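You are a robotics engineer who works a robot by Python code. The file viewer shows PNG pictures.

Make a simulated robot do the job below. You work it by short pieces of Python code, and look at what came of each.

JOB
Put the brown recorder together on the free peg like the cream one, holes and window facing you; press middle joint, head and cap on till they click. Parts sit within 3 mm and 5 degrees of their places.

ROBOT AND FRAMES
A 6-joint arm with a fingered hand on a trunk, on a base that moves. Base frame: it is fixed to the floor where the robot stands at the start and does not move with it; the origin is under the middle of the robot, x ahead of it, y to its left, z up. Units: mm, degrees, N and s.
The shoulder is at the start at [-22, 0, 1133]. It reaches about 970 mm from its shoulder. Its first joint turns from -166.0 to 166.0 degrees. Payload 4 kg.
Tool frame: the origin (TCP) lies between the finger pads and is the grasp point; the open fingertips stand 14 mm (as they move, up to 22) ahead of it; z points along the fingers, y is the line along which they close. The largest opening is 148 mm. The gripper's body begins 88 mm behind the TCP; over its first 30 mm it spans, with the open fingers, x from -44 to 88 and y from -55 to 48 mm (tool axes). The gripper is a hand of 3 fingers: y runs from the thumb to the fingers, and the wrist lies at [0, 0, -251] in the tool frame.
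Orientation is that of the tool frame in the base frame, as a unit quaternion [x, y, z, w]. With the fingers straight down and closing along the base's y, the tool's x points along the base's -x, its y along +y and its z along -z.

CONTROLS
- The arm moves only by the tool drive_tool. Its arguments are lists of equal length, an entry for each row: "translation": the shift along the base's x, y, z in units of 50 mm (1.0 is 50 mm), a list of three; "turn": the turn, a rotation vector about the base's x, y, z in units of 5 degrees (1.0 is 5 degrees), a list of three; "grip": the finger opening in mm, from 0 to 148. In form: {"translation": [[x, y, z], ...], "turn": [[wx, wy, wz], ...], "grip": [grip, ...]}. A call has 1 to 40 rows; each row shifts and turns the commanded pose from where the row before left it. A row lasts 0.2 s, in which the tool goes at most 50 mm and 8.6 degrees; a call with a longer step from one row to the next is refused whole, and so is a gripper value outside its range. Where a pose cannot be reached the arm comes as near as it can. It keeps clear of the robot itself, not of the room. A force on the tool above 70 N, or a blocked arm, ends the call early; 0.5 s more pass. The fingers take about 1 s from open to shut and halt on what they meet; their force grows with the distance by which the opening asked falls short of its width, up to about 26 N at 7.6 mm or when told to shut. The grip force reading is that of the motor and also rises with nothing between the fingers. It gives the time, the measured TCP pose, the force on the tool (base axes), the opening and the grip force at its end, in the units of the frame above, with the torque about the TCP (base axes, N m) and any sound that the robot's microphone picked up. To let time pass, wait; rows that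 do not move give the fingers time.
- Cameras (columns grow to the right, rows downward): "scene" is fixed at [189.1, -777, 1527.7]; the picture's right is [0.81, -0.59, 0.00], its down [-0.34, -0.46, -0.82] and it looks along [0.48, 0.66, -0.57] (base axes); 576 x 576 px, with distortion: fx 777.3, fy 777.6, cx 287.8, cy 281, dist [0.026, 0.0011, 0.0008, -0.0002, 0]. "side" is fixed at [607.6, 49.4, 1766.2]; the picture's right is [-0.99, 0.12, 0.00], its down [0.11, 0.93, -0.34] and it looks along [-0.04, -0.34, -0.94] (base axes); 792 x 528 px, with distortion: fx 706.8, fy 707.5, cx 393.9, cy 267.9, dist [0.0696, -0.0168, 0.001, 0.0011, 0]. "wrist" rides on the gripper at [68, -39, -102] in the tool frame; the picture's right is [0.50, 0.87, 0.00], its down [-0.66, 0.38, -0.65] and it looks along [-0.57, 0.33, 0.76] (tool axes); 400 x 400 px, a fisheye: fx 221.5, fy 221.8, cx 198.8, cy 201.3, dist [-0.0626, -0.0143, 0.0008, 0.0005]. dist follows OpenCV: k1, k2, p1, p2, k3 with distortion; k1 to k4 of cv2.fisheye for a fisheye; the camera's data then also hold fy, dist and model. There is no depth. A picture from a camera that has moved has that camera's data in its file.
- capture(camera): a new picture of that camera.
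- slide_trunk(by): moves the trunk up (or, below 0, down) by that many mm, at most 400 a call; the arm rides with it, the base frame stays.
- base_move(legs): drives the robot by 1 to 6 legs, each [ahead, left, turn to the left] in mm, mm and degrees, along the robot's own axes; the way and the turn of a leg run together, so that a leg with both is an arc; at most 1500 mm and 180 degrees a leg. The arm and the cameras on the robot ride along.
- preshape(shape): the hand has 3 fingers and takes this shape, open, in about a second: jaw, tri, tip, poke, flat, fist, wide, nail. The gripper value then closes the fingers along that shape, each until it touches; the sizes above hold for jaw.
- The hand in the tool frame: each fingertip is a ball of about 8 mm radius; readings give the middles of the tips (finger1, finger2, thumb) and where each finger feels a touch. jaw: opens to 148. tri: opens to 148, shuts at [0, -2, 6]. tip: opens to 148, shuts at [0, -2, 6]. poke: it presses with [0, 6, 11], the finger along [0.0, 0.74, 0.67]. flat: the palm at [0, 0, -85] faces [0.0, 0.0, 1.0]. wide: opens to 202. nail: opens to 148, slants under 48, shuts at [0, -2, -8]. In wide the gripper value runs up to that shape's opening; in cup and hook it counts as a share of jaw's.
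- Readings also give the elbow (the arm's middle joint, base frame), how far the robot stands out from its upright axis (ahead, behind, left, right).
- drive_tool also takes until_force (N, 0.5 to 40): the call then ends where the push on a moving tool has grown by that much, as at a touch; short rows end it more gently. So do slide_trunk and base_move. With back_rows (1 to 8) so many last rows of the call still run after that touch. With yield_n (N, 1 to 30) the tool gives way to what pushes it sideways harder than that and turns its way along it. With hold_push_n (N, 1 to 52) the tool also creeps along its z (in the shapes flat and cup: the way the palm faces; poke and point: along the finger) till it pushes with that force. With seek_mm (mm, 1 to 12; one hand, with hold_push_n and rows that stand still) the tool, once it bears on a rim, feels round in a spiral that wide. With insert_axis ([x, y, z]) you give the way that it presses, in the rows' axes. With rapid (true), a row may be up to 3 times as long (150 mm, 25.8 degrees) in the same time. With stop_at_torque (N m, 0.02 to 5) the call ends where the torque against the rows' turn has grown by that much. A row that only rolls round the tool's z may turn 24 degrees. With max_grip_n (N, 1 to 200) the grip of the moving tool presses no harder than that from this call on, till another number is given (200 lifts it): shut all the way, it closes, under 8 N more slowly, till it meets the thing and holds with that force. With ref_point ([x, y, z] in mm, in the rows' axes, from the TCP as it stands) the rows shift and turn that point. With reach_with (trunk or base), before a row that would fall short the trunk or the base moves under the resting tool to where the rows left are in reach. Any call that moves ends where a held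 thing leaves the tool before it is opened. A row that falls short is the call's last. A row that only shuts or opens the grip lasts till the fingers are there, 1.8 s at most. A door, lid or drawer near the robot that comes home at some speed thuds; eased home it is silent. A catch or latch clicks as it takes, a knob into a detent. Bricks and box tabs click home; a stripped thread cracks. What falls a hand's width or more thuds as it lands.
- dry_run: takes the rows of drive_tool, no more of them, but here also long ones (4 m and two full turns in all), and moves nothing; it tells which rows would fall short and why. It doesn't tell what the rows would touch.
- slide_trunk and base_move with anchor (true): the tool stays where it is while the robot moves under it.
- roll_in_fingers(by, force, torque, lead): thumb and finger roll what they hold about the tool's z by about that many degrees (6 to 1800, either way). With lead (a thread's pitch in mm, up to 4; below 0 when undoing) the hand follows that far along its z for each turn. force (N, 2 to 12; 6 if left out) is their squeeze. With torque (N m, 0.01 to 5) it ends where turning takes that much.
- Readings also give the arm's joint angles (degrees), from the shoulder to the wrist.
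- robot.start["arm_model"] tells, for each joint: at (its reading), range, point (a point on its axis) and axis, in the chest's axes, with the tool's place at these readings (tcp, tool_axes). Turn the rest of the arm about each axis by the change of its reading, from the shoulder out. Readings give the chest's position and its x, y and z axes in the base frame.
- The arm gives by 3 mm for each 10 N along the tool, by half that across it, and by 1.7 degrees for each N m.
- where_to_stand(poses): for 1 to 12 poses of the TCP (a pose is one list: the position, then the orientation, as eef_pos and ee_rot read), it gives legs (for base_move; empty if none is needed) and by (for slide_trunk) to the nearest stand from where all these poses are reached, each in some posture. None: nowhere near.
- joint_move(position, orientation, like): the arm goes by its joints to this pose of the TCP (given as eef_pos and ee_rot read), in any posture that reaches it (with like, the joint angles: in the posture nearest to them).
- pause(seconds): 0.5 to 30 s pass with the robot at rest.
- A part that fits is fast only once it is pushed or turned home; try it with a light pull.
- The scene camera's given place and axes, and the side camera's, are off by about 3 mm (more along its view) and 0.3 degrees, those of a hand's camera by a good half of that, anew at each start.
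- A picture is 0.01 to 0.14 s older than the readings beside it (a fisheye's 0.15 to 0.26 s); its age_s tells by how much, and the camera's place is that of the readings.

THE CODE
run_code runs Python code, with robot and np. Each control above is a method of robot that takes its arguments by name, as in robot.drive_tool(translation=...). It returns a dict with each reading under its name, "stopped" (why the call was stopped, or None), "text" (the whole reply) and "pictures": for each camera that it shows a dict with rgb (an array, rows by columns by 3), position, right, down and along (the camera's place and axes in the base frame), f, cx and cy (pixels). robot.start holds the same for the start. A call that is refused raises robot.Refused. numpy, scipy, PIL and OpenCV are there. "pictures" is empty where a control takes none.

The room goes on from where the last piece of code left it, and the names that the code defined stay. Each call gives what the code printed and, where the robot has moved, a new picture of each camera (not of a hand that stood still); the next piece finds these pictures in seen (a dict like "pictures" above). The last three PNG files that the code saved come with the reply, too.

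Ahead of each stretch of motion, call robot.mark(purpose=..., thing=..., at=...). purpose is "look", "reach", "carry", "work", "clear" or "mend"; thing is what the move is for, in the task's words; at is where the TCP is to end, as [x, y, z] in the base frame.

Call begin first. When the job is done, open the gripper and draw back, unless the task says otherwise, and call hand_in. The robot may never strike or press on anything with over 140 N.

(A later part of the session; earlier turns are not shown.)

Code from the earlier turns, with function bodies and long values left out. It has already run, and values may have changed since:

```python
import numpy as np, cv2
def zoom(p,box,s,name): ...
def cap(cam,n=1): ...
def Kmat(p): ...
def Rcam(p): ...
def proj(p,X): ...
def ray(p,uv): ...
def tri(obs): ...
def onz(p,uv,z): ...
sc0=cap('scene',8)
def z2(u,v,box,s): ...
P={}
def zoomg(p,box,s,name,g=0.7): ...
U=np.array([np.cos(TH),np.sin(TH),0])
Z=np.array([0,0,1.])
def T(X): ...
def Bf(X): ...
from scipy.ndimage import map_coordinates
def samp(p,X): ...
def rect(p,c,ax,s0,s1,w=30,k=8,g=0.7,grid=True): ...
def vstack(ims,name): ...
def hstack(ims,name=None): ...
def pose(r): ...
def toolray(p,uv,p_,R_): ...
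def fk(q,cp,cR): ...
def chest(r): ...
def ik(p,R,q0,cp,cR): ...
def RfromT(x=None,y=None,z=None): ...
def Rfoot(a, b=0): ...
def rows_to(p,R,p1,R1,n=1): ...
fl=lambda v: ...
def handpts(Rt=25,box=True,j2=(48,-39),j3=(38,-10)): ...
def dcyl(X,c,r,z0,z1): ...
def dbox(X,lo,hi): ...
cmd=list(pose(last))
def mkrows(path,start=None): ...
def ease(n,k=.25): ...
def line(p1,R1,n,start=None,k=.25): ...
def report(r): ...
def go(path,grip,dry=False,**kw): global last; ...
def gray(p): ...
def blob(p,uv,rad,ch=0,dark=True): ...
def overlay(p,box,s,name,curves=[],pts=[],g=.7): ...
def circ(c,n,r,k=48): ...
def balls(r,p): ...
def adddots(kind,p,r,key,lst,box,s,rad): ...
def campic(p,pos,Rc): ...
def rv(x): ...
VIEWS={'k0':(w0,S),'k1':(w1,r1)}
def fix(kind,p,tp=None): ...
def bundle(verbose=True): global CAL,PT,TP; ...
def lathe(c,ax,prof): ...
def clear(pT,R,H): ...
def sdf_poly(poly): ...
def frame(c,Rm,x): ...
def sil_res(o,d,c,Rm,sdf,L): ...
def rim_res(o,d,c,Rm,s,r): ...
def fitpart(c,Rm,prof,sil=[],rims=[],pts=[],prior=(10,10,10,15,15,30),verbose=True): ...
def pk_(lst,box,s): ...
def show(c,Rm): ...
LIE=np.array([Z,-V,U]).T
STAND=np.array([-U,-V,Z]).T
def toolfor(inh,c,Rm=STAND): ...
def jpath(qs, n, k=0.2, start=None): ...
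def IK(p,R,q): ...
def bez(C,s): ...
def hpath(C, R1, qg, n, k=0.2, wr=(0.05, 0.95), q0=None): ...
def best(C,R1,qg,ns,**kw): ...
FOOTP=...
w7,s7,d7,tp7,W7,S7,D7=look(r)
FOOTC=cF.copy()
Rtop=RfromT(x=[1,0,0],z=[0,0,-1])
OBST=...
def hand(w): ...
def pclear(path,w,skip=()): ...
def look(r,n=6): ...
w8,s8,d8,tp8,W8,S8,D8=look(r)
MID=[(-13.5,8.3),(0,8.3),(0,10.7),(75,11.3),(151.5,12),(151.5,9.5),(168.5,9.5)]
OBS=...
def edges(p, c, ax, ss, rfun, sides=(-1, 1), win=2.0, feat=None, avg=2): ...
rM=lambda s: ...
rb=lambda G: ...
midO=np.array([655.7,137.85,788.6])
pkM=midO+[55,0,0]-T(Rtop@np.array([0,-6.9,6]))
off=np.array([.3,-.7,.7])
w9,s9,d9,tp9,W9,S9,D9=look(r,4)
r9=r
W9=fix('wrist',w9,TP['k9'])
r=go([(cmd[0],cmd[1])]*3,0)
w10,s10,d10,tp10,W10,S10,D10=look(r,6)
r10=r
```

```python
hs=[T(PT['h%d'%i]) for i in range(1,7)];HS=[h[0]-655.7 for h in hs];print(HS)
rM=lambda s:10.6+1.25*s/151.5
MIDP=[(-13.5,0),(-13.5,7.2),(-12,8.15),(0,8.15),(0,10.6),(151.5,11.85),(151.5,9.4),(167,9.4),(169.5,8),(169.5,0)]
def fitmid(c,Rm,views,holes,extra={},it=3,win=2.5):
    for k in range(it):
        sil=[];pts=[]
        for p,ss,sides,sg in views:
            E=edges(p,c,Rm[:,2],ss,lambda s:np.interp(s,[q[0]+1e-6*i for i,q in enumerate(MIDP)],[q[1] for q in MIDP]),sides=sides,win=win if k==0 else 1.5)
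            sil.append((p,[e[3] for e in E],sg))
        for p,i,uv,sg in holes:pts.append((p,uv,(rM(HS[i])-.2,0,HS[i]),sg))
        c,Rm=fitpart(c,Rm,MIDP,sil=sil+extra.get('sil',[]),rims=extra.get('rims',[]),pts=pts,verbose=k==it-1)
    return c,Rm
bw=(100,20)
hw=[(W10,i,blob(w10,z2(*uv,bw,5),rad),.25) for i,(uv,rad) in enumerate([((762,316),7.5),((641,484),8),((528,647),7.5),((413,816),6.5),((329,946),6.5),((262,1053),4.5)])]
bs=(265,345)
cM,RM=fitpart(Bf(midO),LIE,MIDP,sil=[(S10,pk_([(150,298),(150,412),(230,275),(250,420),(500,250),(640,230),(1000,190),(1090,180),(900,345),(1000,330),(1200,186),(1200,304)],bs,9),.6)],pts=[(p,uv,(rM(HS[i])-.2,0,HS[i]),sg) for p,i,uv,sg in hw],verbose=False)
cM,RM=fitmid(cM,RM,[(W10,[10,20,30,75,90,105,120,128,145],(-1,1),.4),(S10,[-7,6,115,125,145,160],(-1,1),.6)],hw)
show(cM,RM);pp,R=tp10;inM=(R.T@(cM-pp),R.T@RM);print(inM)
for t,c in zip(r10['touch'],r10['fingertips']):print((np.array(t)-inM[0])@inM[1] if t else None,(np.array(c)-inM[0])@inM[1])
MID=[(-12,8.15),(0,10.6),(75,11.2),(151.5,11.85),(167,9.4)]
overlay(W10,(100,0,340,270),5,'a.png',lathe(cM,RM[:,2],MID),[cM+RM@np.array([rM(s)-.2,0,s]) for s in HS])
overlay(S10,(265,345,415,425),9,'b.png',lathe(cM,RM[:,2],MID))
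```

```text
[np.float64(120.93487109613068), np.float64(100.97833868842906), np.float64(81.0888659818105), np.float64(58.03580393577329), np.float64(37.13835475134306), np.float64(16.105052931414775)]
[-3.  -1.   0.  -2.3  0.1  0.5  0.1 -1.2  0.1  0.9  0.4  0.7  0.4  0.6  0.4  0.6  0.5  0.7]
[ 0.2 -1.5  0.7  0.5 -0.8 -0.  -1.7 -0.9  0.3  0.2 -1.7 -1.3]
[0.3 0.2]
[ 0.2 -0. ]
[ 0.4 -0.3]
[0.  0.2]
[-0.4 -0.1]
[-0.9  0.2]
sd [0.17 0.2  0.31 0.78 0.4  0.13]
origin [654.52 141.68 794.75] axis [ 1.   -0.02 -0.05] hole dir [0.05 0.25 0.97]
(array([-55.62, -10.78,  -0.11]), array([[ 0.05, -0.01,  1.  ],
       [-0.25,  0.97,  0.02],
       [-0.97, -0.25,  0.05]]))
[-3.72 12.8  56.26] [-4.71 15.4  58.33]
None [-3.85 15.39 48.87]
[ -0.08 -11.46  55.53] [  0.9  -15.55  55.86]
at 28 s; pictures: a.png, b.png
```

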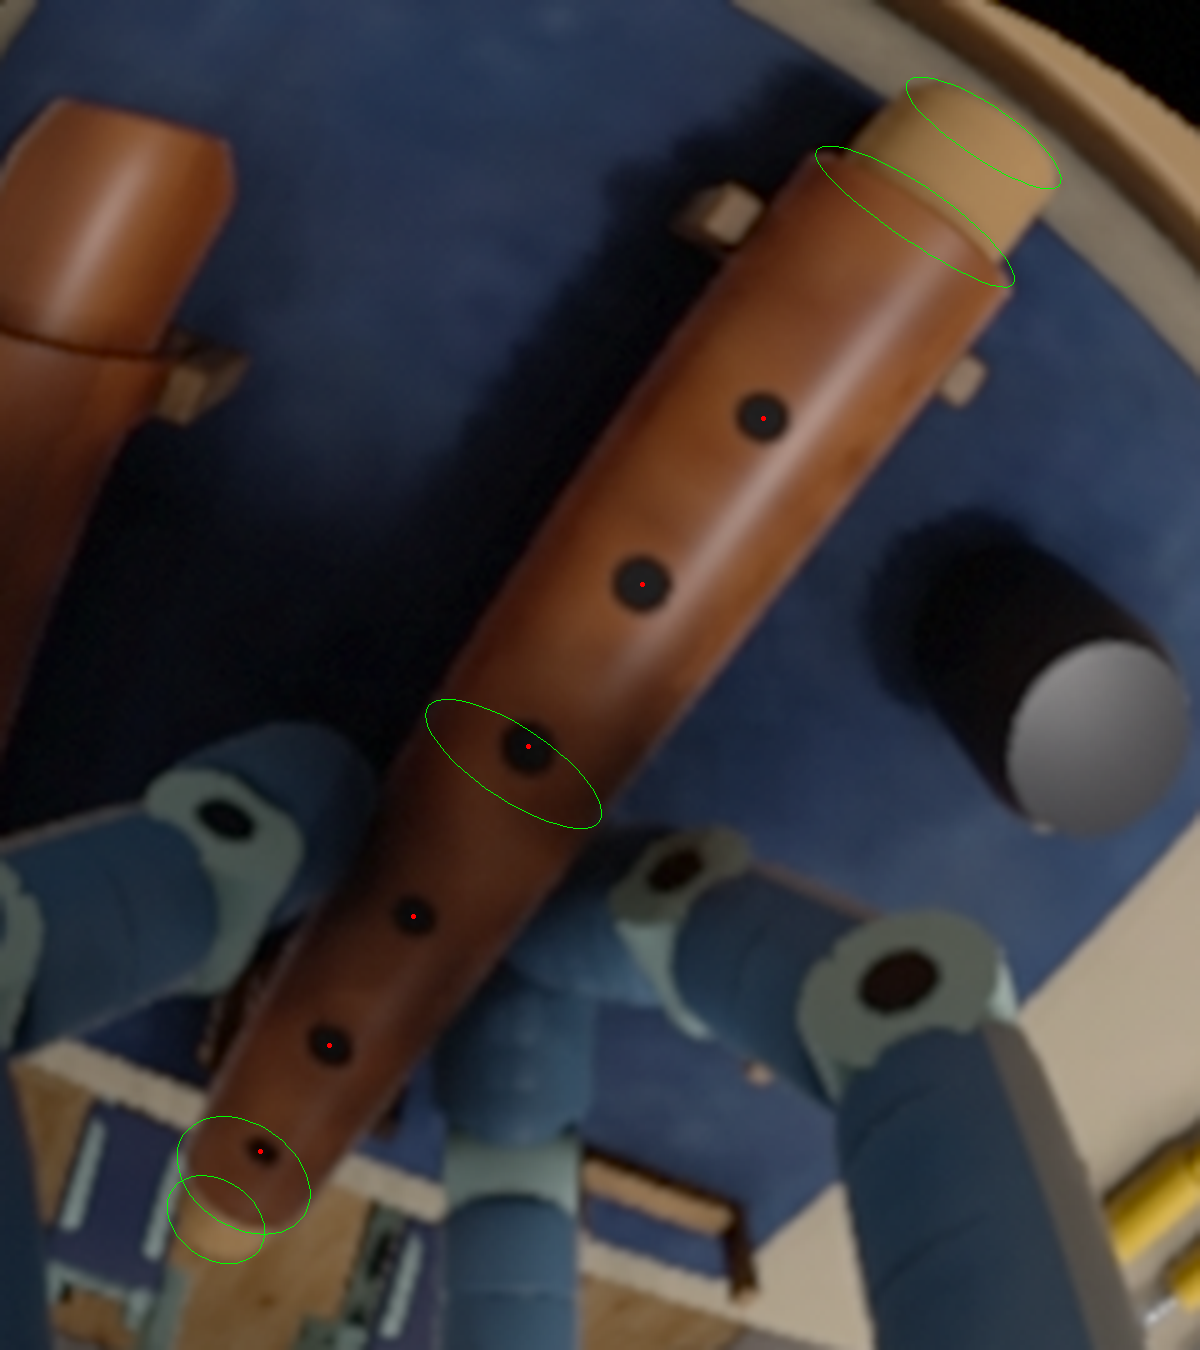

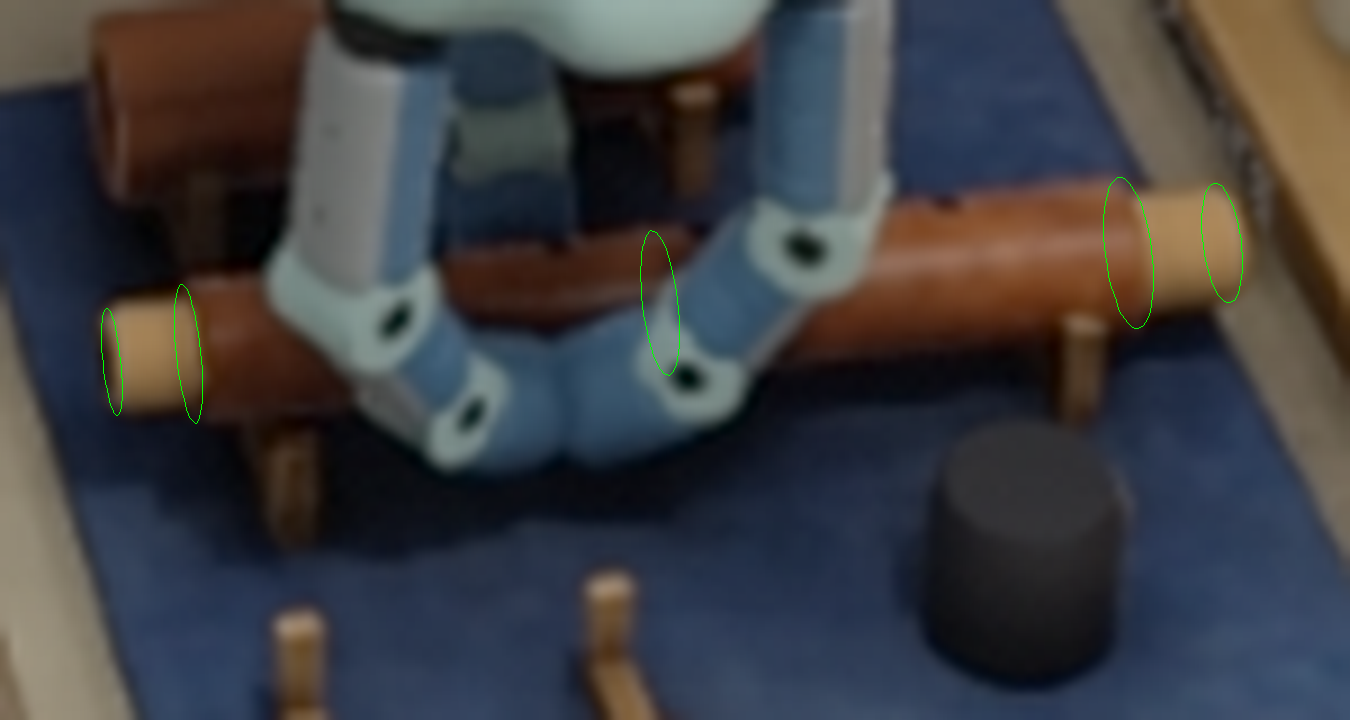

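```python
SC=fix('scene',sc0);S8=fix('scene',s8);D8=fix('side',d8);W7=fix('wrist',w7,TP['k7'])
def ringfit(p,c,ax,r,n=24,win=2.0,skip=None):
    out=[];a=np.cross(ax,[.3,.5,.81]);a/=np.linalg.norm(a);b=np.cross(ax,a)
    for t in np.linspace(0,2*np.pi,n,endpoint=False):
        e=a*np.cos(t)+b*np.sin(t);tt=np.arange(-win-1,win+1.01,.1);G=samp(p,c+e*(r+tt[:,None]));g=np.linalg.norm(np.gradient(G,axis=0),axis=1);g[:10]=0;g[-10:]=0;i=g.argmax();m=(np.abs(np.arange(len(tt))-i)<9)&(g>.6*g[i]);x=(tt*g*m).sum()/(g*m).sum()
        out.append(proj(p,c+e*(r+x))[0])
    return out
cF,RF=FOOTC.copy(),STAND
rF=lambda s:np.interp(s,[q[0]+1e-6*i for i,q in enumerate(FOOTP)],[q[1] for q in FOOTP])
for it in range(2):
    cF,RF=fitpart(cF,RF,FOOTP,sil=[(p,[e[3] for e in edges(p,cF,RF[:,2],[36,42,48,52],rF)],.5) for p in(S8,W7)],
      rims=[(p,ringfit(p,cF+RF[:,2]*59,RF[:,2],8.6),59,8.6,1.) for p in(S8,D8,W7)],pts=[(W7,blob(w7,z2(674,578,(90,130),8),7),(13.7,0,38.5),.3)],prior=(10,10,10,.1,.1,30),verbose=it==1)
show(cF,RF);SOCK=cF+Z*59
pS,RS=toolfor(inM,SOCK);print(T(pS),T(RS[:,2]))
pH=pS+Z*(13.5+9)
def partclear(path,inh,prof,skip=()):
    out={}
    ss=np.linspace(prof[0][0],prof[-1][0],60);rr=np.interp(ss,[q[0]+1e-6*i for i,q in enumerate(prof[1:-1])],[q[1] for q in prof[1:-1]]);a=np.linspace(0,2*np.pi,16,endpoint=False)
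    L=np.array([[r*np.cos(t),r*np.sin(t),s] for s,r in zip(ss,rr) for t in a])
    for i,(p,R) in enumerate(path):
        X=T(p+(inh[0]+L@inh[1].T)@R.T)
        for k,f in OBST.items():
            if k in skip:continue
            d=round(float(f(X).min()),1)
            if k not in out or d<out[k][0]:out[k]=(d,i)
    return out
path,qq=best([cmd[0],cmd[0]+Z*135,pH+Z*45-U*35,pH],RS,[0,55,0,115,-10,-90,90],(19,20,21),wr=(.1,.95))
for (p,R),q in zip(path,qq):print(T(p),T(p+R@(inM[0]+inM[1][:,2]*-13.5)),q[4:])
print(pclear(path,22,skip=('mid',)));print(partclear(path,inM,MIDP,skip=('mid',)));print(pclear([(pS,RS)],22,skip=('mid',)))
go(path,0,dry=True)
```

```text
[-0.5 -2.9 -1.5 -1.7 -0.9 -1.  -0.7 -0.8]
[-0.9 -2.7 -0.4 -0.  -0.4  1.  -0.2 -1.6]
[ 0.2 -0.1 -0.2 -0.2 -0.3 -0.1 -0.3 -0.5 -0.3 -0.1  0.1 -0.1  0.4  0.5  0.6  0.6  0.4  0.7  0.6  0.3  0.2  0.1  0.3  0.2]
[-0.4 -0.1 -0.4 -0.   0.1  0.1  0.2 -0.1 -0.3  0.2 -0.1 -0.  -0.1 -0.  -0.1 -0.  -0.3 -0.4 -0.2 -0.4 -0.1 -0.4 -0.5 -0.6]
[ 0.  -0.   0.   0.2  0.2  0.3  0.2  0.2 -0.8 -0.6  0.1  0.3 -0.5 -0.6 -0.7 -0.9 -0.1 -0.3 -0.  -0.1 -0.2 -0.2 -0.4 -0.1]
[-1.6  0.5]
sd [0.22 0.19 0.23 0.1  0.1  1.91]
origin [875.33  83.07 777.55] axis [0. 0. 1.] hole dir [-1.    0.03  0.  ]
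[875.26  72.99 892.3 ] [0.97 0.25 0.05]
[710.5  131.61 800.2 ] [641.39 142.64 800.5 ] [ -5.03  18.58 107.67]
[711.31 131.24 813.  ] [642.22 142.33 812.25] [ -5.03  18.58 107.67]
[714.21 129.94 831.98] [645.21 141.29 829.43] [ -5.03  18.58 107.67]
[720.53 127.15 853.79] [651.77 138.41 847.22] [ -5.28  16.34 107.29]
[728.42 123.7  871.15] [660.38 134.21 858.65] [ -5.86  11.06 106.37]
[737.15 119.94 885.04] [670.56 129.45 865.76] [ -6.63   4.03 105.16]
[746.48 115.97 896.48] [682.21 124.47 870.12] [ -7.53  -4.14 103.74]
[756.36 111.83 906.05] [695.33 119.42 872.66] [ -8.52 -13.18 102.18]
[766.77 107.54 914.1 ] [709.89 114.42 873.92] [ -9.59 -22.9  100.5 ]
[777.69 103.12 920.79] [725.82 109.56 874.26] [-10.71 -33.16  98.72]
[789.09  98.62 926.17] [743.02 104.92 873.87] [-11.88 -43.78  96.88]
[800.88  94.1  930.22] [761.33 100.59 872.86] [-13.06 -54.53  95.02]
[812.95  89.64 932.89] [780.54  96.63 871.27] [-14.22 -65.14  93.19]
[825.2   85.32 934.08] [800.45  93.05 869.08] [-15.34 -75.28  91.43]
[837.63  81.24 933.6 ] [820.91  89.83 866.19] [-16.37 -84.64  89.81]
[850.55  77.43 930.95] [841.98  86.89 862.15] [-17.26 -92.81  88.4 ]
[861.85  74.69 926.16] [859.16  84.7  856.95] [-17.81 -97.78  87.54]
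[871.01  73.22 919.47] [870.64  83.33 850.23] [-17.95 -99.04  87.32]
[875.26  72.99 914.8 ] [875.33  83.07 845.55] [-17.95 -99.04  87.32]
{'cap': (18.9, 0), 'head': (13.5, 0), 'table': (21.1, 0), 'stand': (79.2, 18), 'cream': (63.1, 18), 'own': (37.8, 18), 'wall': (52.7, 18), 'lwall': (158.8, 0)}
{'cap': (28.0, 0), 'head': (39.1, 0), 'table': (16.9, 0), 'stand': (18.6, 0), 'cream': (45.5, 6), 'own': (9.1, 18), 'wall': (57.8, 18), 'lwall': (207.1, 0)}
{'cap': (47.4, 0), 'head': (112.9, 0), 'table': (45.0, 0), 'stand': (56.8, 0), 'cream': (63.1, 0), 'own': (19.8, 0), 'wall': (52.7, 0), 'lwall': (235.0, 0)}
19 rows, max step 22.874144956927992 7.040380616765358 every row is in reach
fingertips at the last pose, as now bent (base frame): [[838.0, -277.0, 918.0], [837.0, -277.0, 908.0], [844.0, -247.0, 916.0]]
at 28 s; pictures: scene, wrist, side
```

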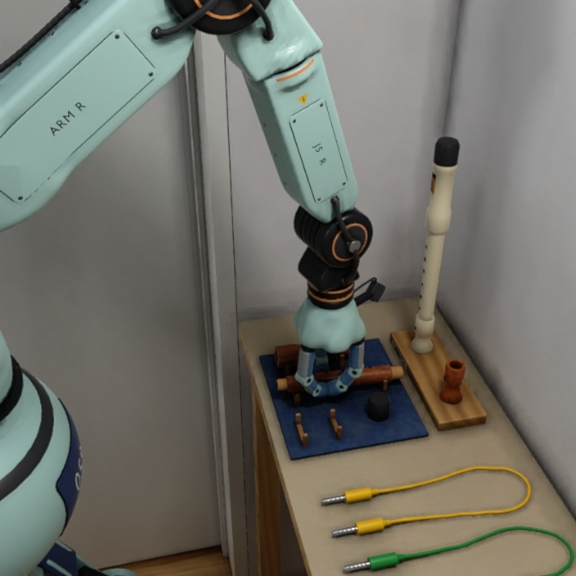

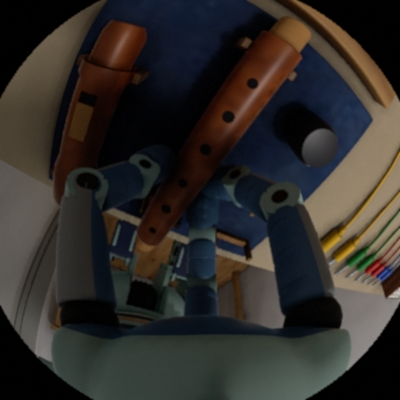

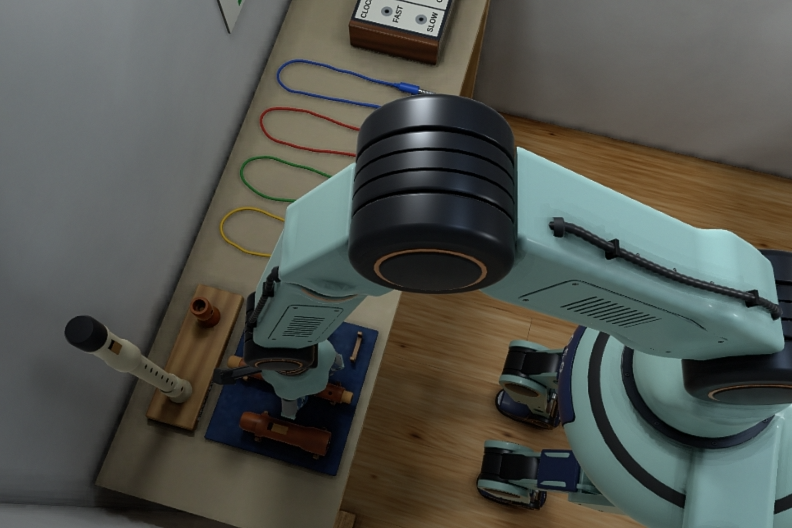

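```python
robot.mark(purpose='carry',thing='middle joint',at=fl(pS))
r=go(path,0)
w11,s11,d11,tp11,W11,S11,D11=look(r,6);r11=r
c11,R11=tp11[0]+tp11[1]@inM[0],tp11[1]@inM[1];show(c11,R11)
cv_=lathe(c11,R11[:,2],MID)+[circ(SOCK,Z,8.6)];hp=[c11+R11@np.array([rM(s)-.2,0,s]) for s in HS]
overlay(W11,(80,0,340,300),4,'a.png',cv_,hp)
hstack([overlay(S11,(420,240,510,420),6,None,cv_,hp),overlay(D11,(110,210,260,350),7,None,cv_,hp)],'b.png')
```

```text
t 32.4 stop: None | T pos [873.81  72.75 915.3 ] err [-1.45 -0.24  0.5 ] rot err [0.24 0.23 0.07] F [0.08 1.12 0.2 ] M [-0.   -0.04 -0.03] w 21.8 26.0
{'fingertips': [[2.9, 5.6, 4.2], [-6.7, 5.9, 2.4], [0.3, -25.0, 5.7]], 'touch': [[1.3, 2.6, 4.4], None, [-0.2, -19.2, 6.5]], 'joint angles': [3.2, 58.6, 0.0, 120.8, -18.0, -99.1, 87.6], "joints allow a turn about the tool's z of": [80.0, -260.0]}
origin [873.65  83.06 859.59] axis [ 0. -0.  1.] hole dir [-1. -0.  0.]
at 32 s; pictures: scene, wrist, side, a.png, b.png
```

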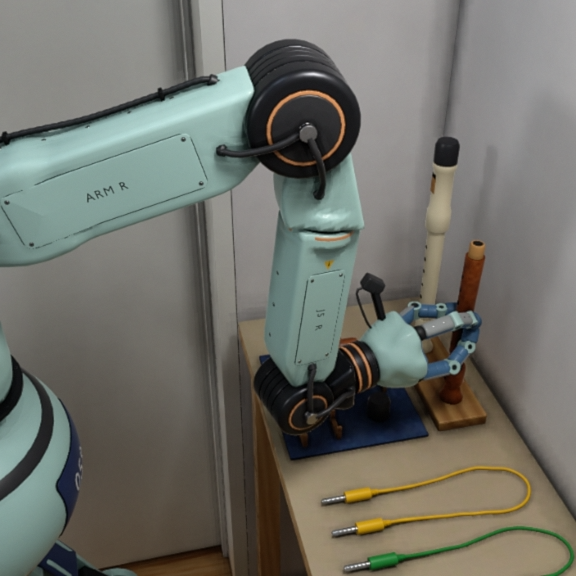

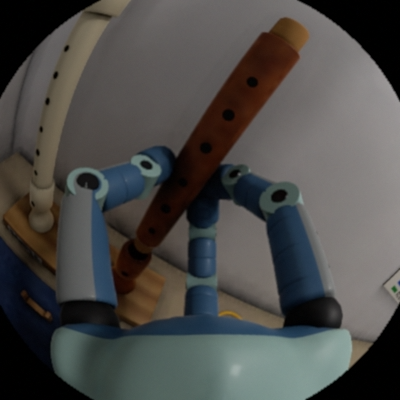

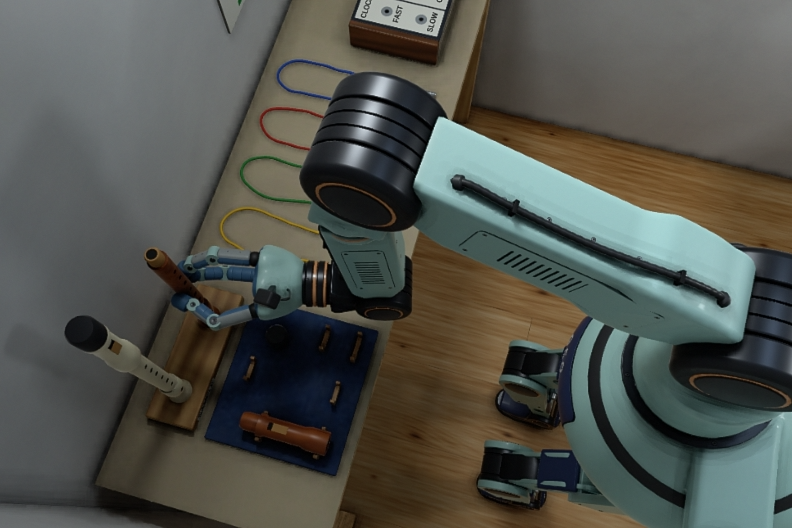

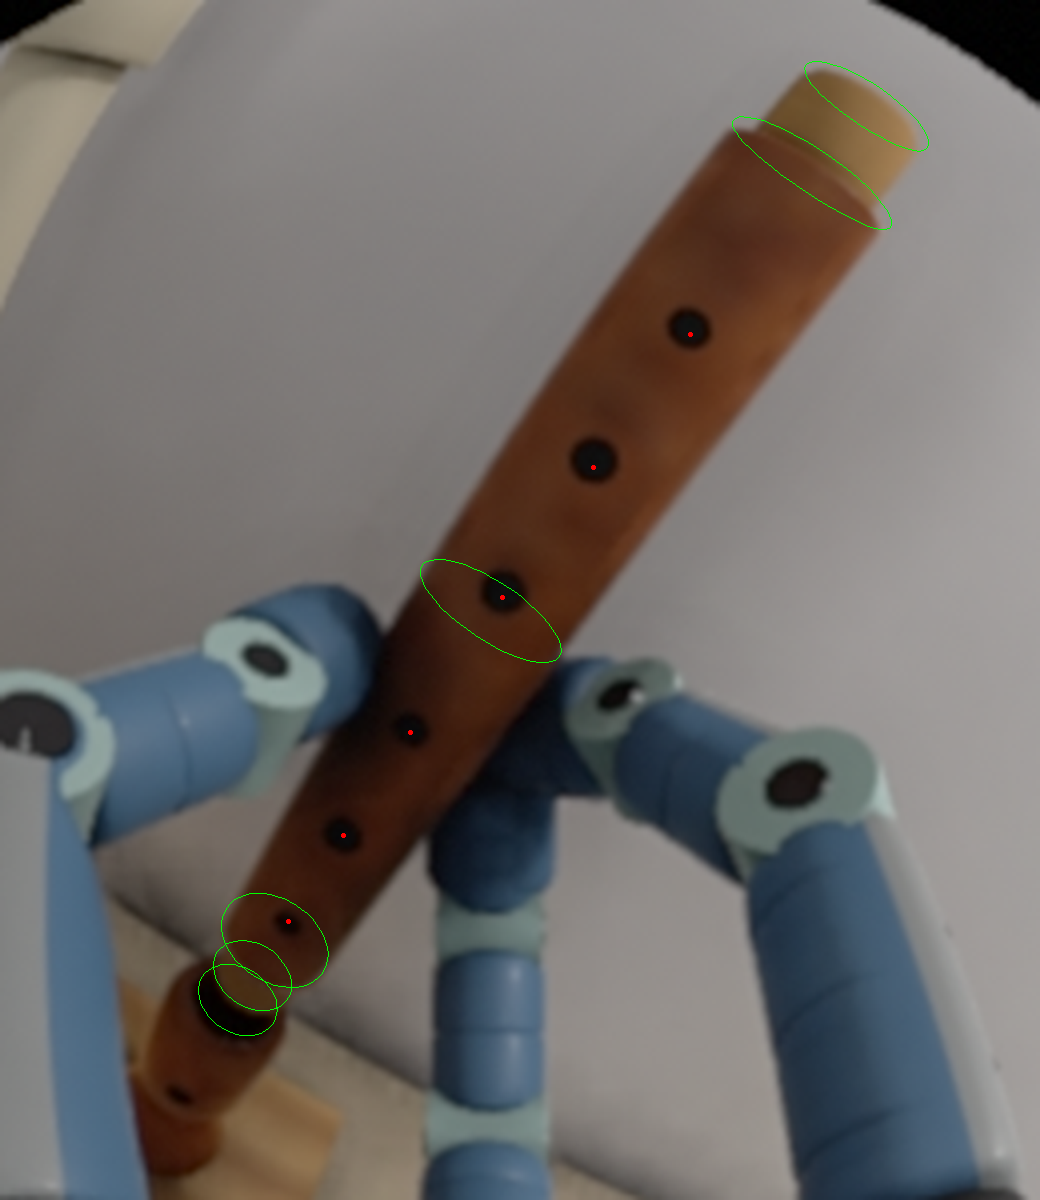

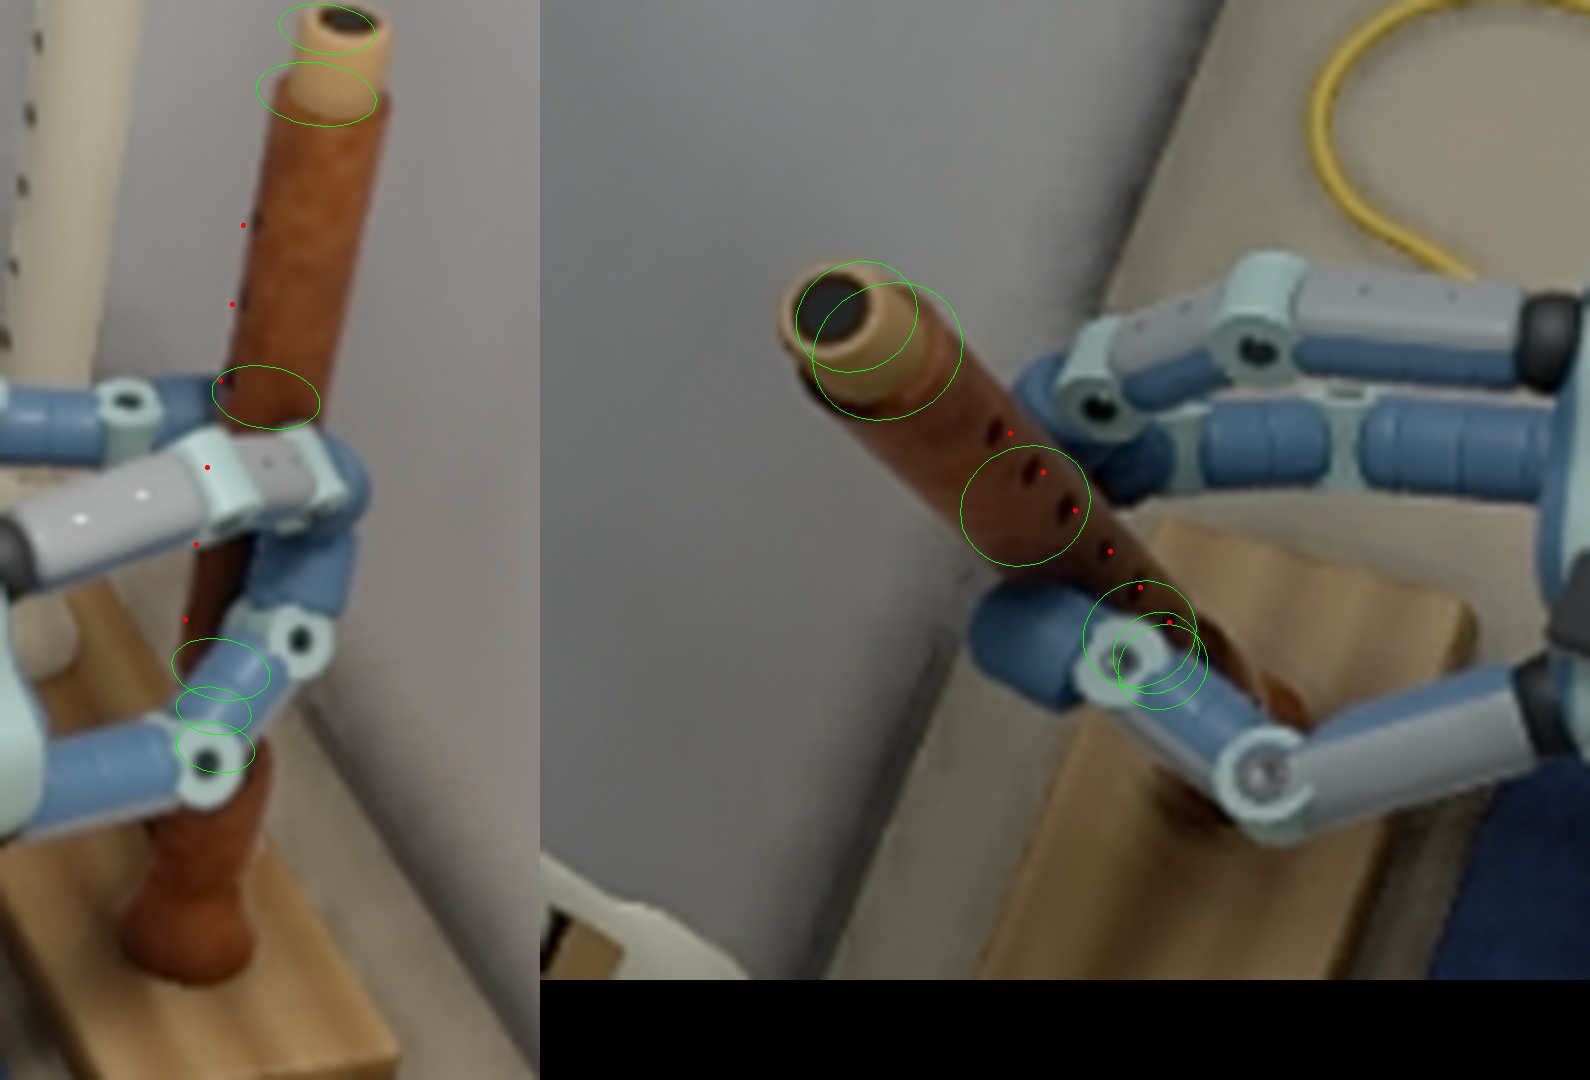

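```python
VIEWS['k11']=(w11,r11)
for k,rad in(('c1',4.5),('c2',4.2),('c3',4),('c4',3.5),('c5',3.5),('c6',3)):
    u0=proj(W11,PT[k])[0];c=blob(w11,u0,rad);print(k,c-u0);OBS.append(('wrist',w11,k,c,.4))
bw=(80,0);bd=(110-540/7,210);bs=(420,240)
hw=[blob(w11,z2(*uv,bw,4),rad) for uv,rad in[((689,328),7.5),((594,460),8),((503,591),7.5),((410,730),6),((343,835),6),((288,921),4.5)]]
hd=[blob(d11,z2(*uv,bd,7),2.6) for uv in[(994,431),(1031,471),(1066,508),(1103,551)]]
for i in range(4):
    k='m%d'%i;P[k],e=tri([(W11,hw[i]),(D11,hd[i])]);print(e);OBS+=[('wrist',w11,k,hw[i],.35),('side',d11,k,hd[i],.3)]
ts=blob(s11,z2(349,20,bs,6),6,ch=0);td=blob(d11,z2(833,309,bd,7),7.2,ch=0);P['mtop'],e=tri([(S11,ts),(D11,td)]);print(e,ts-z2(349,20,bs,6),td-z2(833,309,bd,7))
OBS+=[('scene',s11,'mtop',ts,.3),('side',d11,'mtop',td,.3)]
bundle(False);print(CAL,T(TP['k11'][0]-tp11[0]))
W11=fix('wrist',w11,TP['k11']);S11=fix('scene',s11);D11=fix('side',d11);S8=fix('scene',s8);D8=fix('side',d8);W7=fix('wrist',w7,TP['k7'])
holes=[(W11,i,hw[i],.25) for i in range(6)]+[(D11,i,hd[i],.4) for i in range(4)]
cM,RM=fitpart(c11,R11,MIDP,pts=[(p,uv,(rM(HS[i])-.2,0,HS[i]),sg) for p,i,uv,sg in holes]+[(S11,ts,(0,0,169.5),.5),(D11,td,(0,0,169.5),.5)],verbose=False)
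cM,RM=fitmid(cM,RM,[(W11,[8,16,24,80,90,105,120,135,145],(-1,1),.3),(S11,[85,95,110,130,145,160],(-1,1),.5),(D11,[100,110,120,135],(-1,1),.5)],holes)
show(cM,RM);print('top',(PT['mtop']-cM)@RM,'tip',T(cM-13.5*RM[:,2]))
hf=blob(w11,z2(180,1094,bw,4),4)
for it in range(2):
    cF,RF=fitpart(cF,RF,FOOTP,sil=[(p,[e[3] for e in edges(p,cF,RF[:,2],[36,42,48,52],rF)],.5) for p in(S8,W7,W11)],
      rims=[(p,ringfit(p,cF+RF[:,2]*59,RF[:,2],8.6),59,8.6,1.) for p in(S8,D8,W7)],pts=[(W7,blob(w7,z2(674,578,(90,130),8),7),(13.5,0,38.8),.3),(W11,hf,(13.5,0,38.8),.3)],prior=(10,10,10,.1,.1,30),verbose=it==1)
show(cF,RF);SOCK=cF+Z*59
overlay(W11,(105,205,185,300),12,'a.png',lathe(cM,RM[:,2],[(-12,8.15),(0,10.6)])+lathe(cF,Z,[(31,13.6),(55,13.6),(59,8.6)]),g=.5)
overlay(W11,(105,205,185,300),12,'b.png',g=.5)
```

```text
c1 [-2.01  1.77]
c2 [-1.84  2.14]
c3 [-1.96  2.  ]
c4 [-1.54  1.41]
c5 [-1.53  1.77]
c6 [-1.5   1.86]
[array([-0.09, -0.03]), array([ 0.01, -0.03])]
[array([0.17, 0.06]), array([-0.02,  0.07])]
[array([0.35, 0.11]), array([-0.03,  0.15])]
[array([0.43, 0.11]), array([-0.03,  0.19])]
[array([-0.17,  0.07]), array([-0.18, -0.11])] [-0.23  0.08] [-0.33 -0.01]
{'scene': array([ 3.77,  3.4 , -4.35,  0.19, -0.1 ,  0.04]), 'side': array([ 0.92, -0.03, -3.41, -0.03, -0.03,  0.05]), 'wrist': array([-0.52, -0.65, -0.3 , -0.08, -0.09, -0.19])} [ 0.45 -0.1   0.65]
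[-2.  -2.5 -1.8 -2.2 -1.5 -1.9 -1.  -1.2 -0.9 -1.4 -0.8 -1.5 -0.7 -1.4 -0.7 -1.3 -0.5 -1.3]
[-0.7 -0.6 -1.  -0.4 -0.8 -0.6 -0.6 -0.  -0.6 -0.  -0.8  0.2]
[-0.7  2.4 -0.5 -0.4 -0.4 -0.6 -0.7 -0.4]
[-0.3  0.2]
[-0.2  0.1]
[ 0.1 -0.1]
[0.2 0.3]
[0.1 0.3]
[-0.5  0.1]
[-1.3 -0.9]
[-1.1 -0.4]
[-1.2 -0.1]
[-1.2 -0.2]
sd [0.37 0.27 0.14 0.14 0.19 0.85]
origin [873.11  82.6  860.47] axis [0.03 0.   1.  ] hole dir [-1.    0.05  0.03]
top [ -0.27   0.06 166.96] tip [872.72  82.59 846.97]
[-0.4 -3.  -1.4 -1.8 -0.8 -1.  -0.7 -0.8]
[-0.9 -2.8 -0.3 -0.3 -0.3  0.6 -0.1 -1.9]
[-2.4 -2.9 -1.5 -2.5 -0.8 -2.2 -0.5 -2.4]
[ 0.1 -0.2 -0.3 -0.4 -0.4 -0.2 -0.4 -0.6 -0.4 -0.1  0.1  0.1  0.5  0.6  0.8  0.8  0.5  0.8  0.8  0.5  0.3  0.2  0.4  0.2]
[-0.5 -0.2 -0.5 -0.2 -0.1 -0.1  0.  -0.3 -0.4  0.1 -0.2 -0.  -0.1  0.1  0.   0.1 -0.  -0.2 -0.  -0.2  0.2 -0.2 -0.5 -0.6]
[ 0.2  0.2  0.2  0.3  0.3  0.5  0.2  0.  -0.8 -0.7  0.   0.1 -0.1 -0.6 -0.7 -0.7 -0.3 -0.4  0.  -0.1 -0.  -0.1  0.   0.1]
[-1.2  0.7]
[ 0.  -0.3]
sd [0.21 0.18 0.23 0.1  0.1  1.22]
origin [875.24  83.39 777.2 ] axis [-0. -0.  1.] hole dir [-1.    0.02 -0.  ]
at 32 s; pictures: a.png, b.png
```

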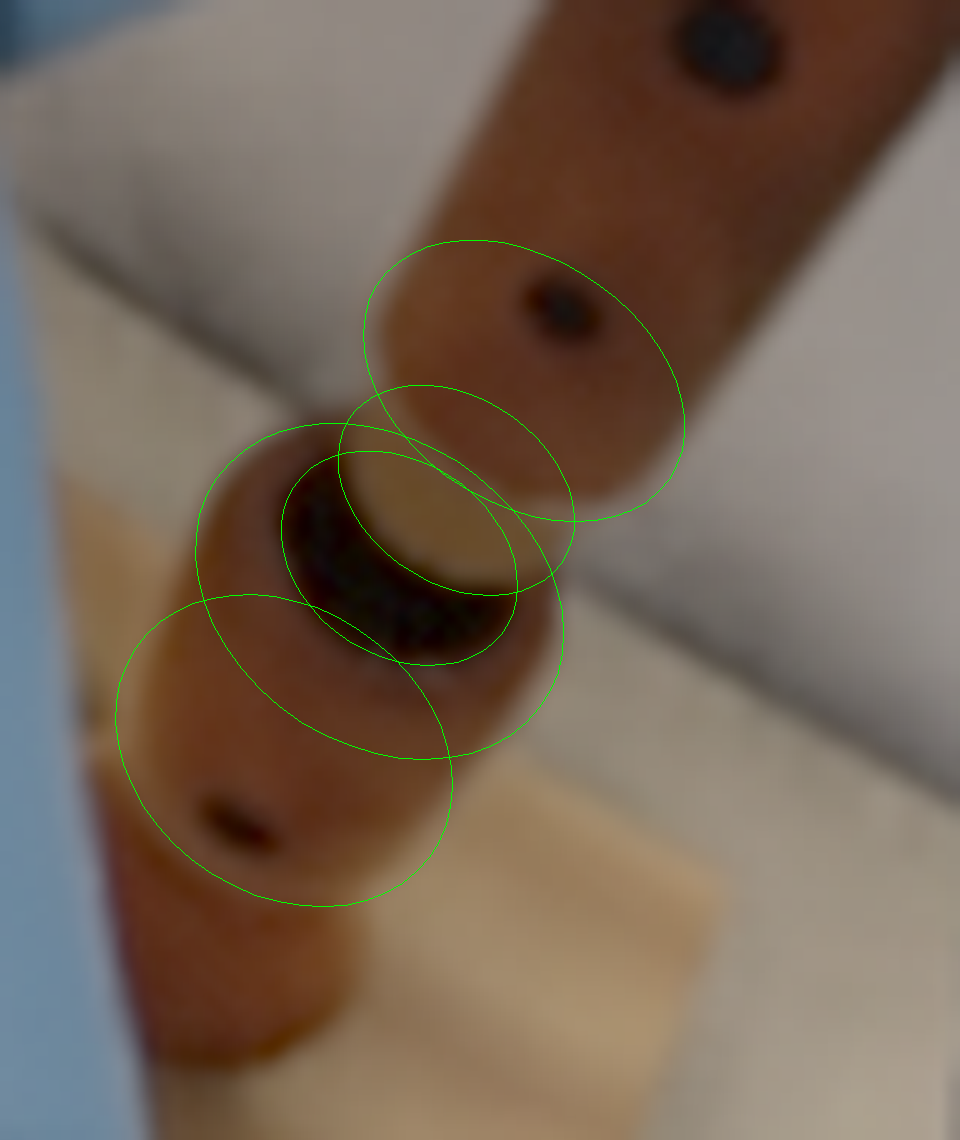

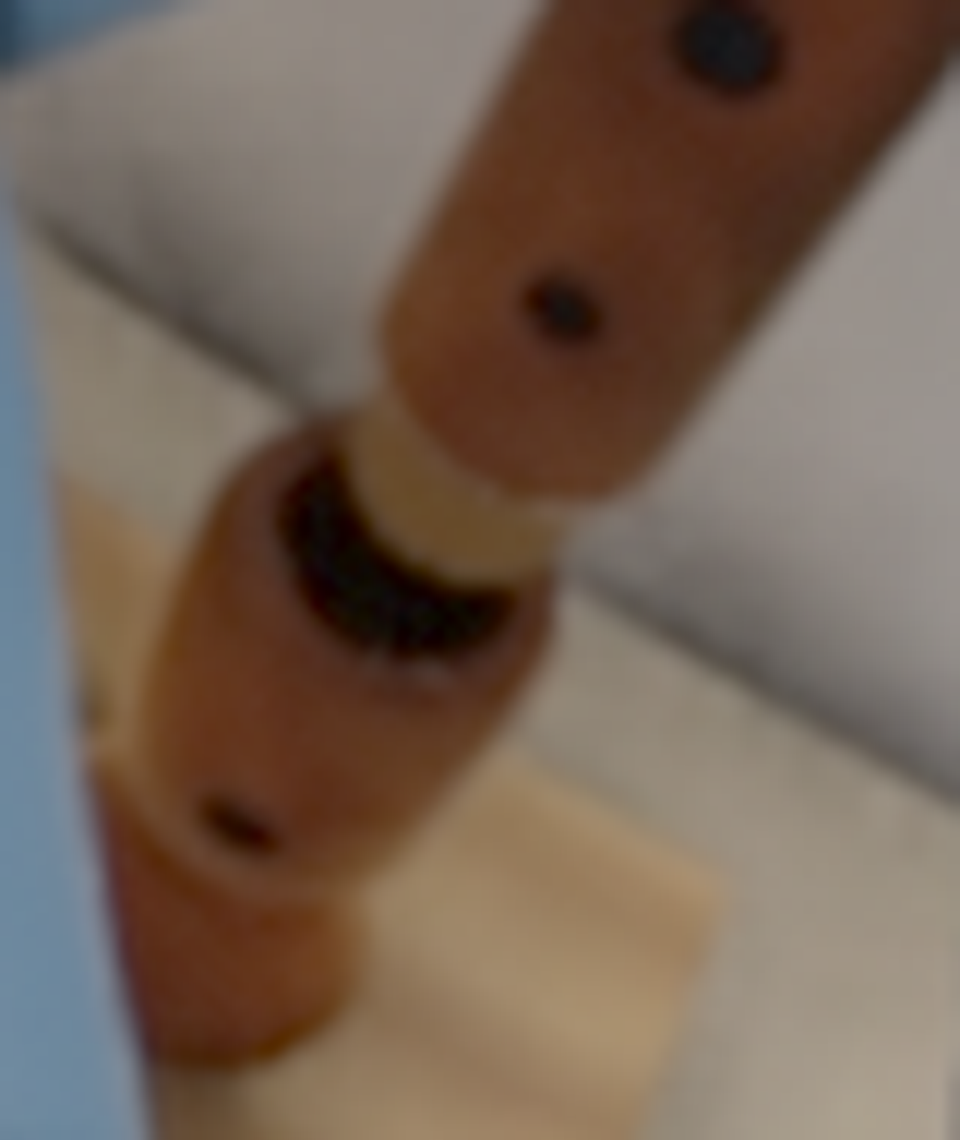

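```python
def samp(p,X,lin=False):
    uv=proj(p,X.reshape(-1,3)); im=p.get('rgbf',p['rgb'].astype(np.float32))
    if lin: im=(im/255)**2.2*255
    return np.stack([map_coordinates(im[...,c],[uv[:,1],uv[:,0]],order=3,mode='nearest') for c in range(3)],-1).reshape(X.shape[:-1]+(3,))
def step(G,t):
    g=np.linalg.norm(np.gradient(G,axis=0),axis=1);g[:10]=0;g[-10:]=0;i=g.argmax();m=(np.abs(np.arange(len(t))-i)<9)&(g>.6*g[i]);return (t*g*m).sum()/(g*m).sum(),g[i]
def edges(p,c,ax,ss,rfun,sides=(-1,1),win=2.0,feat=None,avg=2):
    out=[];t=np.arange(-win-1,win+1.01,.1);XX=[];meta=[]
    for s in ss:
        X=c+ax*s;d=p['position']-X;d-=ax*(d@ax);D=np.linalg.norm(d);d/=D;n=np.cross(ax,d);r=rfun(s)
        for sg in sides:
            e=sg*n*np.sqrt(1-(r/D)**2)+d*r/D
            XX.append([X+ax*a+e*(rfun(s+a)+t[:,None]) for a in np.linspace(-avg,avg,5)]);meta.append((s,sg,X,e,r))
    GG=samp(p,np.array(XX),True).mean(1)
    for G,(s,sg,X,e,r) in zip(GG,meta):
        tt,g=step(G,t);out.append((s,sg,tt,proj(p,X+e*(r+tt))[0],g))
    return out
def ringfit(p,c,ax,r,n=24,win=2.0,ang=None,lin=True):
    d=p['position']-c;d-=ax*(d@ax);d/=np.linalg.norm(d);b=np.cross(ax,d);tt=np.arange(-win-1,win+1.01,.1)
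    E=np.array([d*np.cos(t)+b*np.sin(t) for t in (np.linspace(0,2*np.pi,n,endpoint=False) if ang is None else np.radians(ang))])
    GG=samp(p,c+E[:,None]*(r+tt[None,:,None]),lin)
    return [proj(p,c+e*(r+step(G,tt)[0]))[0] for e,G in zip(E,GG)]
rMf=lambda s:np.interp(s,[q[0]+1e-6*i for i,q in enumerate(MIDP)],[q[1] for q in MIDP])
for nm,p,ss in(('W',W11,[-8,-5,8,16,24,80,105,135,145,160]),('S',S11,[12,18,24,30,85,110,130,145,160]),('D',D11,[100,120,135])):
    E=edges(p,cM,RM[:,2],ss,rMf,win=1.5);print(nm,np.array([e[2] for e in E[0::2]]),np.array([e[2] for e in E[1::2]]))
for nm,p in(('W11',W11),('S11',S11),('S8',S8),('W7',W7),('D8',D8)):
    E=edges(p,cF,Z,[36,42,48,52],rF,win=1.5);print(nm,np.array([e[2] for e in E[0::2]]),np.array([e[2] for e in E[1::2]]))
vstack([rect(p,np.r_[SOCK[:2],0],Z,770,1040,k=6,w=20) for p in(W11,S11,D11)],'a.png')
```

```text
W [-0.05  0.91 -0.25 -0.2  -0.1  -0.05 -0.    0.    0.05 -0.1 ] [-0.38  0.46 -0.35 -0.29 -0.21 -0.1  -0.24 -0.24 -0.24 -0.15]
S [-0.15 -0.41 -0.49 -0.39 -0.15 -0.11 -0.09 -0.1  -0.2 ] [ 1.32 -0.98  0.76  1.12 -0.14  0.01  0.2   0.25 -0.96]
D [-0.1  -0.   -0.09] [ 1.27 -0.14 -0.  ]
W11 [-0.88 -0.49 -0.01  0.1 ] [-0.99 -0.88 -0.75 -0.7 ]
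S11 [-0.21 -0.99  0.66 -0.91] [-1.23 -0.77 -0.39 -0.2 ]
S8 [-0.06 -0.51 -0.3  -0.14] [-1.22 -0.75 -0.39 -0.11]
W7 [-0.2   0.15  0.15  0.2 ] [-1.13 -0.41  0.3  -0.7 ]
D8 [-0.65 -0.55 -0.32 -0.1 ] [-0.89 -0.55 -0.24 -0.2 ]
at 32 s; pictures: a.png
```

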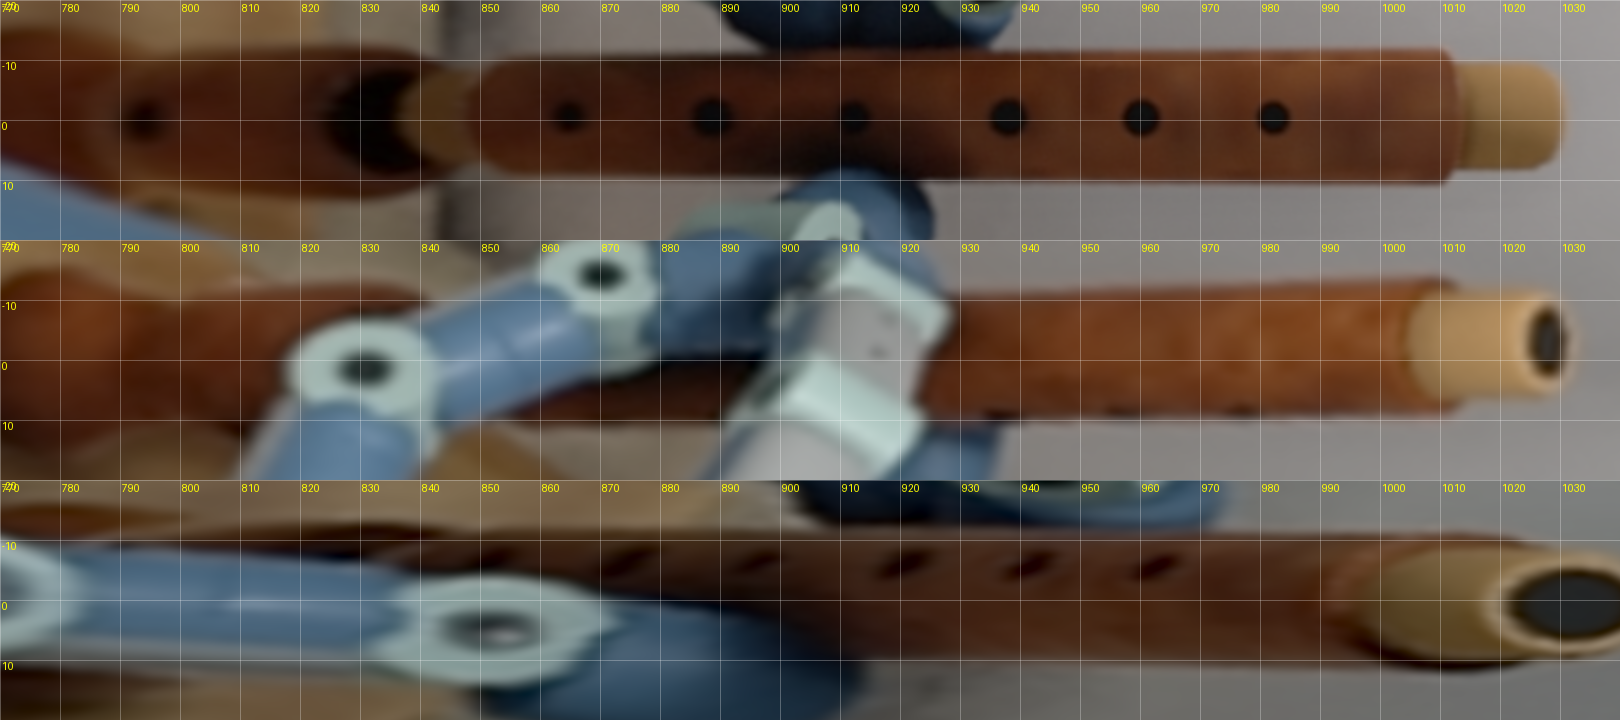

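```python
cM=cM+U*.2
pp,R=TP['k11'];inM=(R.T@(cM-pp),R.T@RM)
def rel_target(tp,inh,c,Rm):
    # commanded pose that puts the held part at (c,Rm), keeping the present command-to-true offset
    p,R=toolfor(inh,c,Rm);return cmd[0]+(p-tp[0]),R@tp[1].T@cmd[1]
p1,R1=rel_target(TP['k11'],inM,SOCK+Z*(13.5+2),STAND);print(T(p1-cmd[0]))
r=go(line(p1,R1,3),0)
w12,s12,d12,tp12,W12,S12,D12=look(r,6);r12=r
def addview(key,w,r,lst):
    VIEWS[key]=(w,r);W=fix('wrist',w,pose(r))
    for k,rad in lst:
        u0=proj(W,PT[k])[0];c=blob(w,u0,rad)
        if np.linalg.norm(c-u0)<4:OBS.append(('wrist',w,k,c,.4))
        else:print('skip',k)
    bundle(False);print(key,'true-read',T(TP[key][0]-pose(r)[0]));return fix('wrist',w,TP[key])
P['bf']=cF-U*13.5+Z*38.8;OBS+=[('wrist',w11,'bf',hf,.4),('wrist',w7,'bf',blob(w7,z2(674,578,(90,130),8),7),.4),('side',d8,'bf',blob(d8,proj(D8,P['bf'])[0],2.5),.4)];PT['bf']=P['bf']
W12=addview('k12',w12,r12,(('c1',4.5),('c2',4.2),('c3',4),('c4',3.5),('c5',3.5),('c6',3),('bf',4)))
S12=fix('scene',s12);D12=fix('side',d12)
def refit_mid(W,S_,D_,w,d,tp,inh):
    c,Rm=tp[0]+tp[1]@inh[0],tp[1]@inh[1];hp=[c+Rm@np.array([rM(s)-.2,0,s]) for s in HS]
    holes=[(W,i,blob(w,proj(W,hp[i])[0],rad),.25) for i,rad in enumerate((7.5,8,7.5,6,6,4.5))]+[(D_,i,blob(d,proj(D_,hp[i])[0],2.6),.5) for i in range(4)]
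    return fitmid(c,Rm,[(W,[8,16,24,80,90,105,120,135,145],(-1,1),.3),(S_,[85,95,110,130,145],(-1,1),.4),(S_,[16,22,28],(-1,),.4),(D_,[110,120,135],(-1,1),.5)],holes,it=2,win=2)
cM,RM=refit_mid(W12,S12,D12,w12,d12,TP['k12'],inM);show(cM,RM);print('tip',T(cM-13.5*RM[:,2]),'sock',T(SOCK),T(PT['bf']))
vstack([rect(p,np.r_[SOCK[:2],0],Z,770,1040,k=6,w=20) for p in(W12,S12,D12)],'a.png')
overlay(W12,(105,205,185,300),12,'b.png',g=.5)
```

```text
[ 0.89  0.75 -8.76]
t 33.5 stop: None | T pos [875.74  74.09 906.5 ] err [-0.41  0.36  0.46] rot err [0.09 0.06 0.1 ] F [-0.37 -0.15 -0.9 ] M [ 0.02 -0.04 -0.02] w 21.6 25.8
{'fingertips': [[2.9, 5.6, 4.2], [-6.7, 5.9, 2.4], [0.3, -25.0, 5.7]], 'touch': [[1.1, 3.0, 3.1], None, [0.3, -20.0, 5.7]], 'joint angles': [5.0, 61.1, 0.0, 118.2, -22.9, -100.4, 86.8], "joints allow a turn about the tool's z of": [80.0, -250.0]}
k12 true-read [-0.28 -0.61  0.54]
[-0.6 -1.2 -0.9 -0.9 -0.6 -0.6 -0.3 -0.2 -0.3 -0.5 -0.3 -0.7 -0.2 -0.7 -0.3 -0.5 -0.2 -0.5]
[ 0.5 -0.   0.4 -0.3 -0.9 -0.  -0.   0.5 -0.6  1.1]
[-0.3  0.2 -0.5]
[-0.3  2.2 -0.2 -0.3 -0.1  0.1]
[-0.1 -0. ]
[-0.2  0.1]
[ 0. -0.]
[0.1 0.4]
[0.1 0.2]
[-0.4 -0.1]
[-1.  -0.4]
[-0.8 -0.6]
[-0.9 -0.4]
[-1.2 -0.1]
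sd [0.27 0.16 0.13 0.09 0.16 0.67]
origin [875.2   82.56 851.83] axis [0.   0.02 1.  ] hole dir [-1.   -0.01  0.  ]
tip [875.18  82.33 838.33] sock [875.24  83.39 836.2 ] [861.87  83.45 816.36]
at 33 s; pictures: scene, wrist, side, a.png, b.png
```

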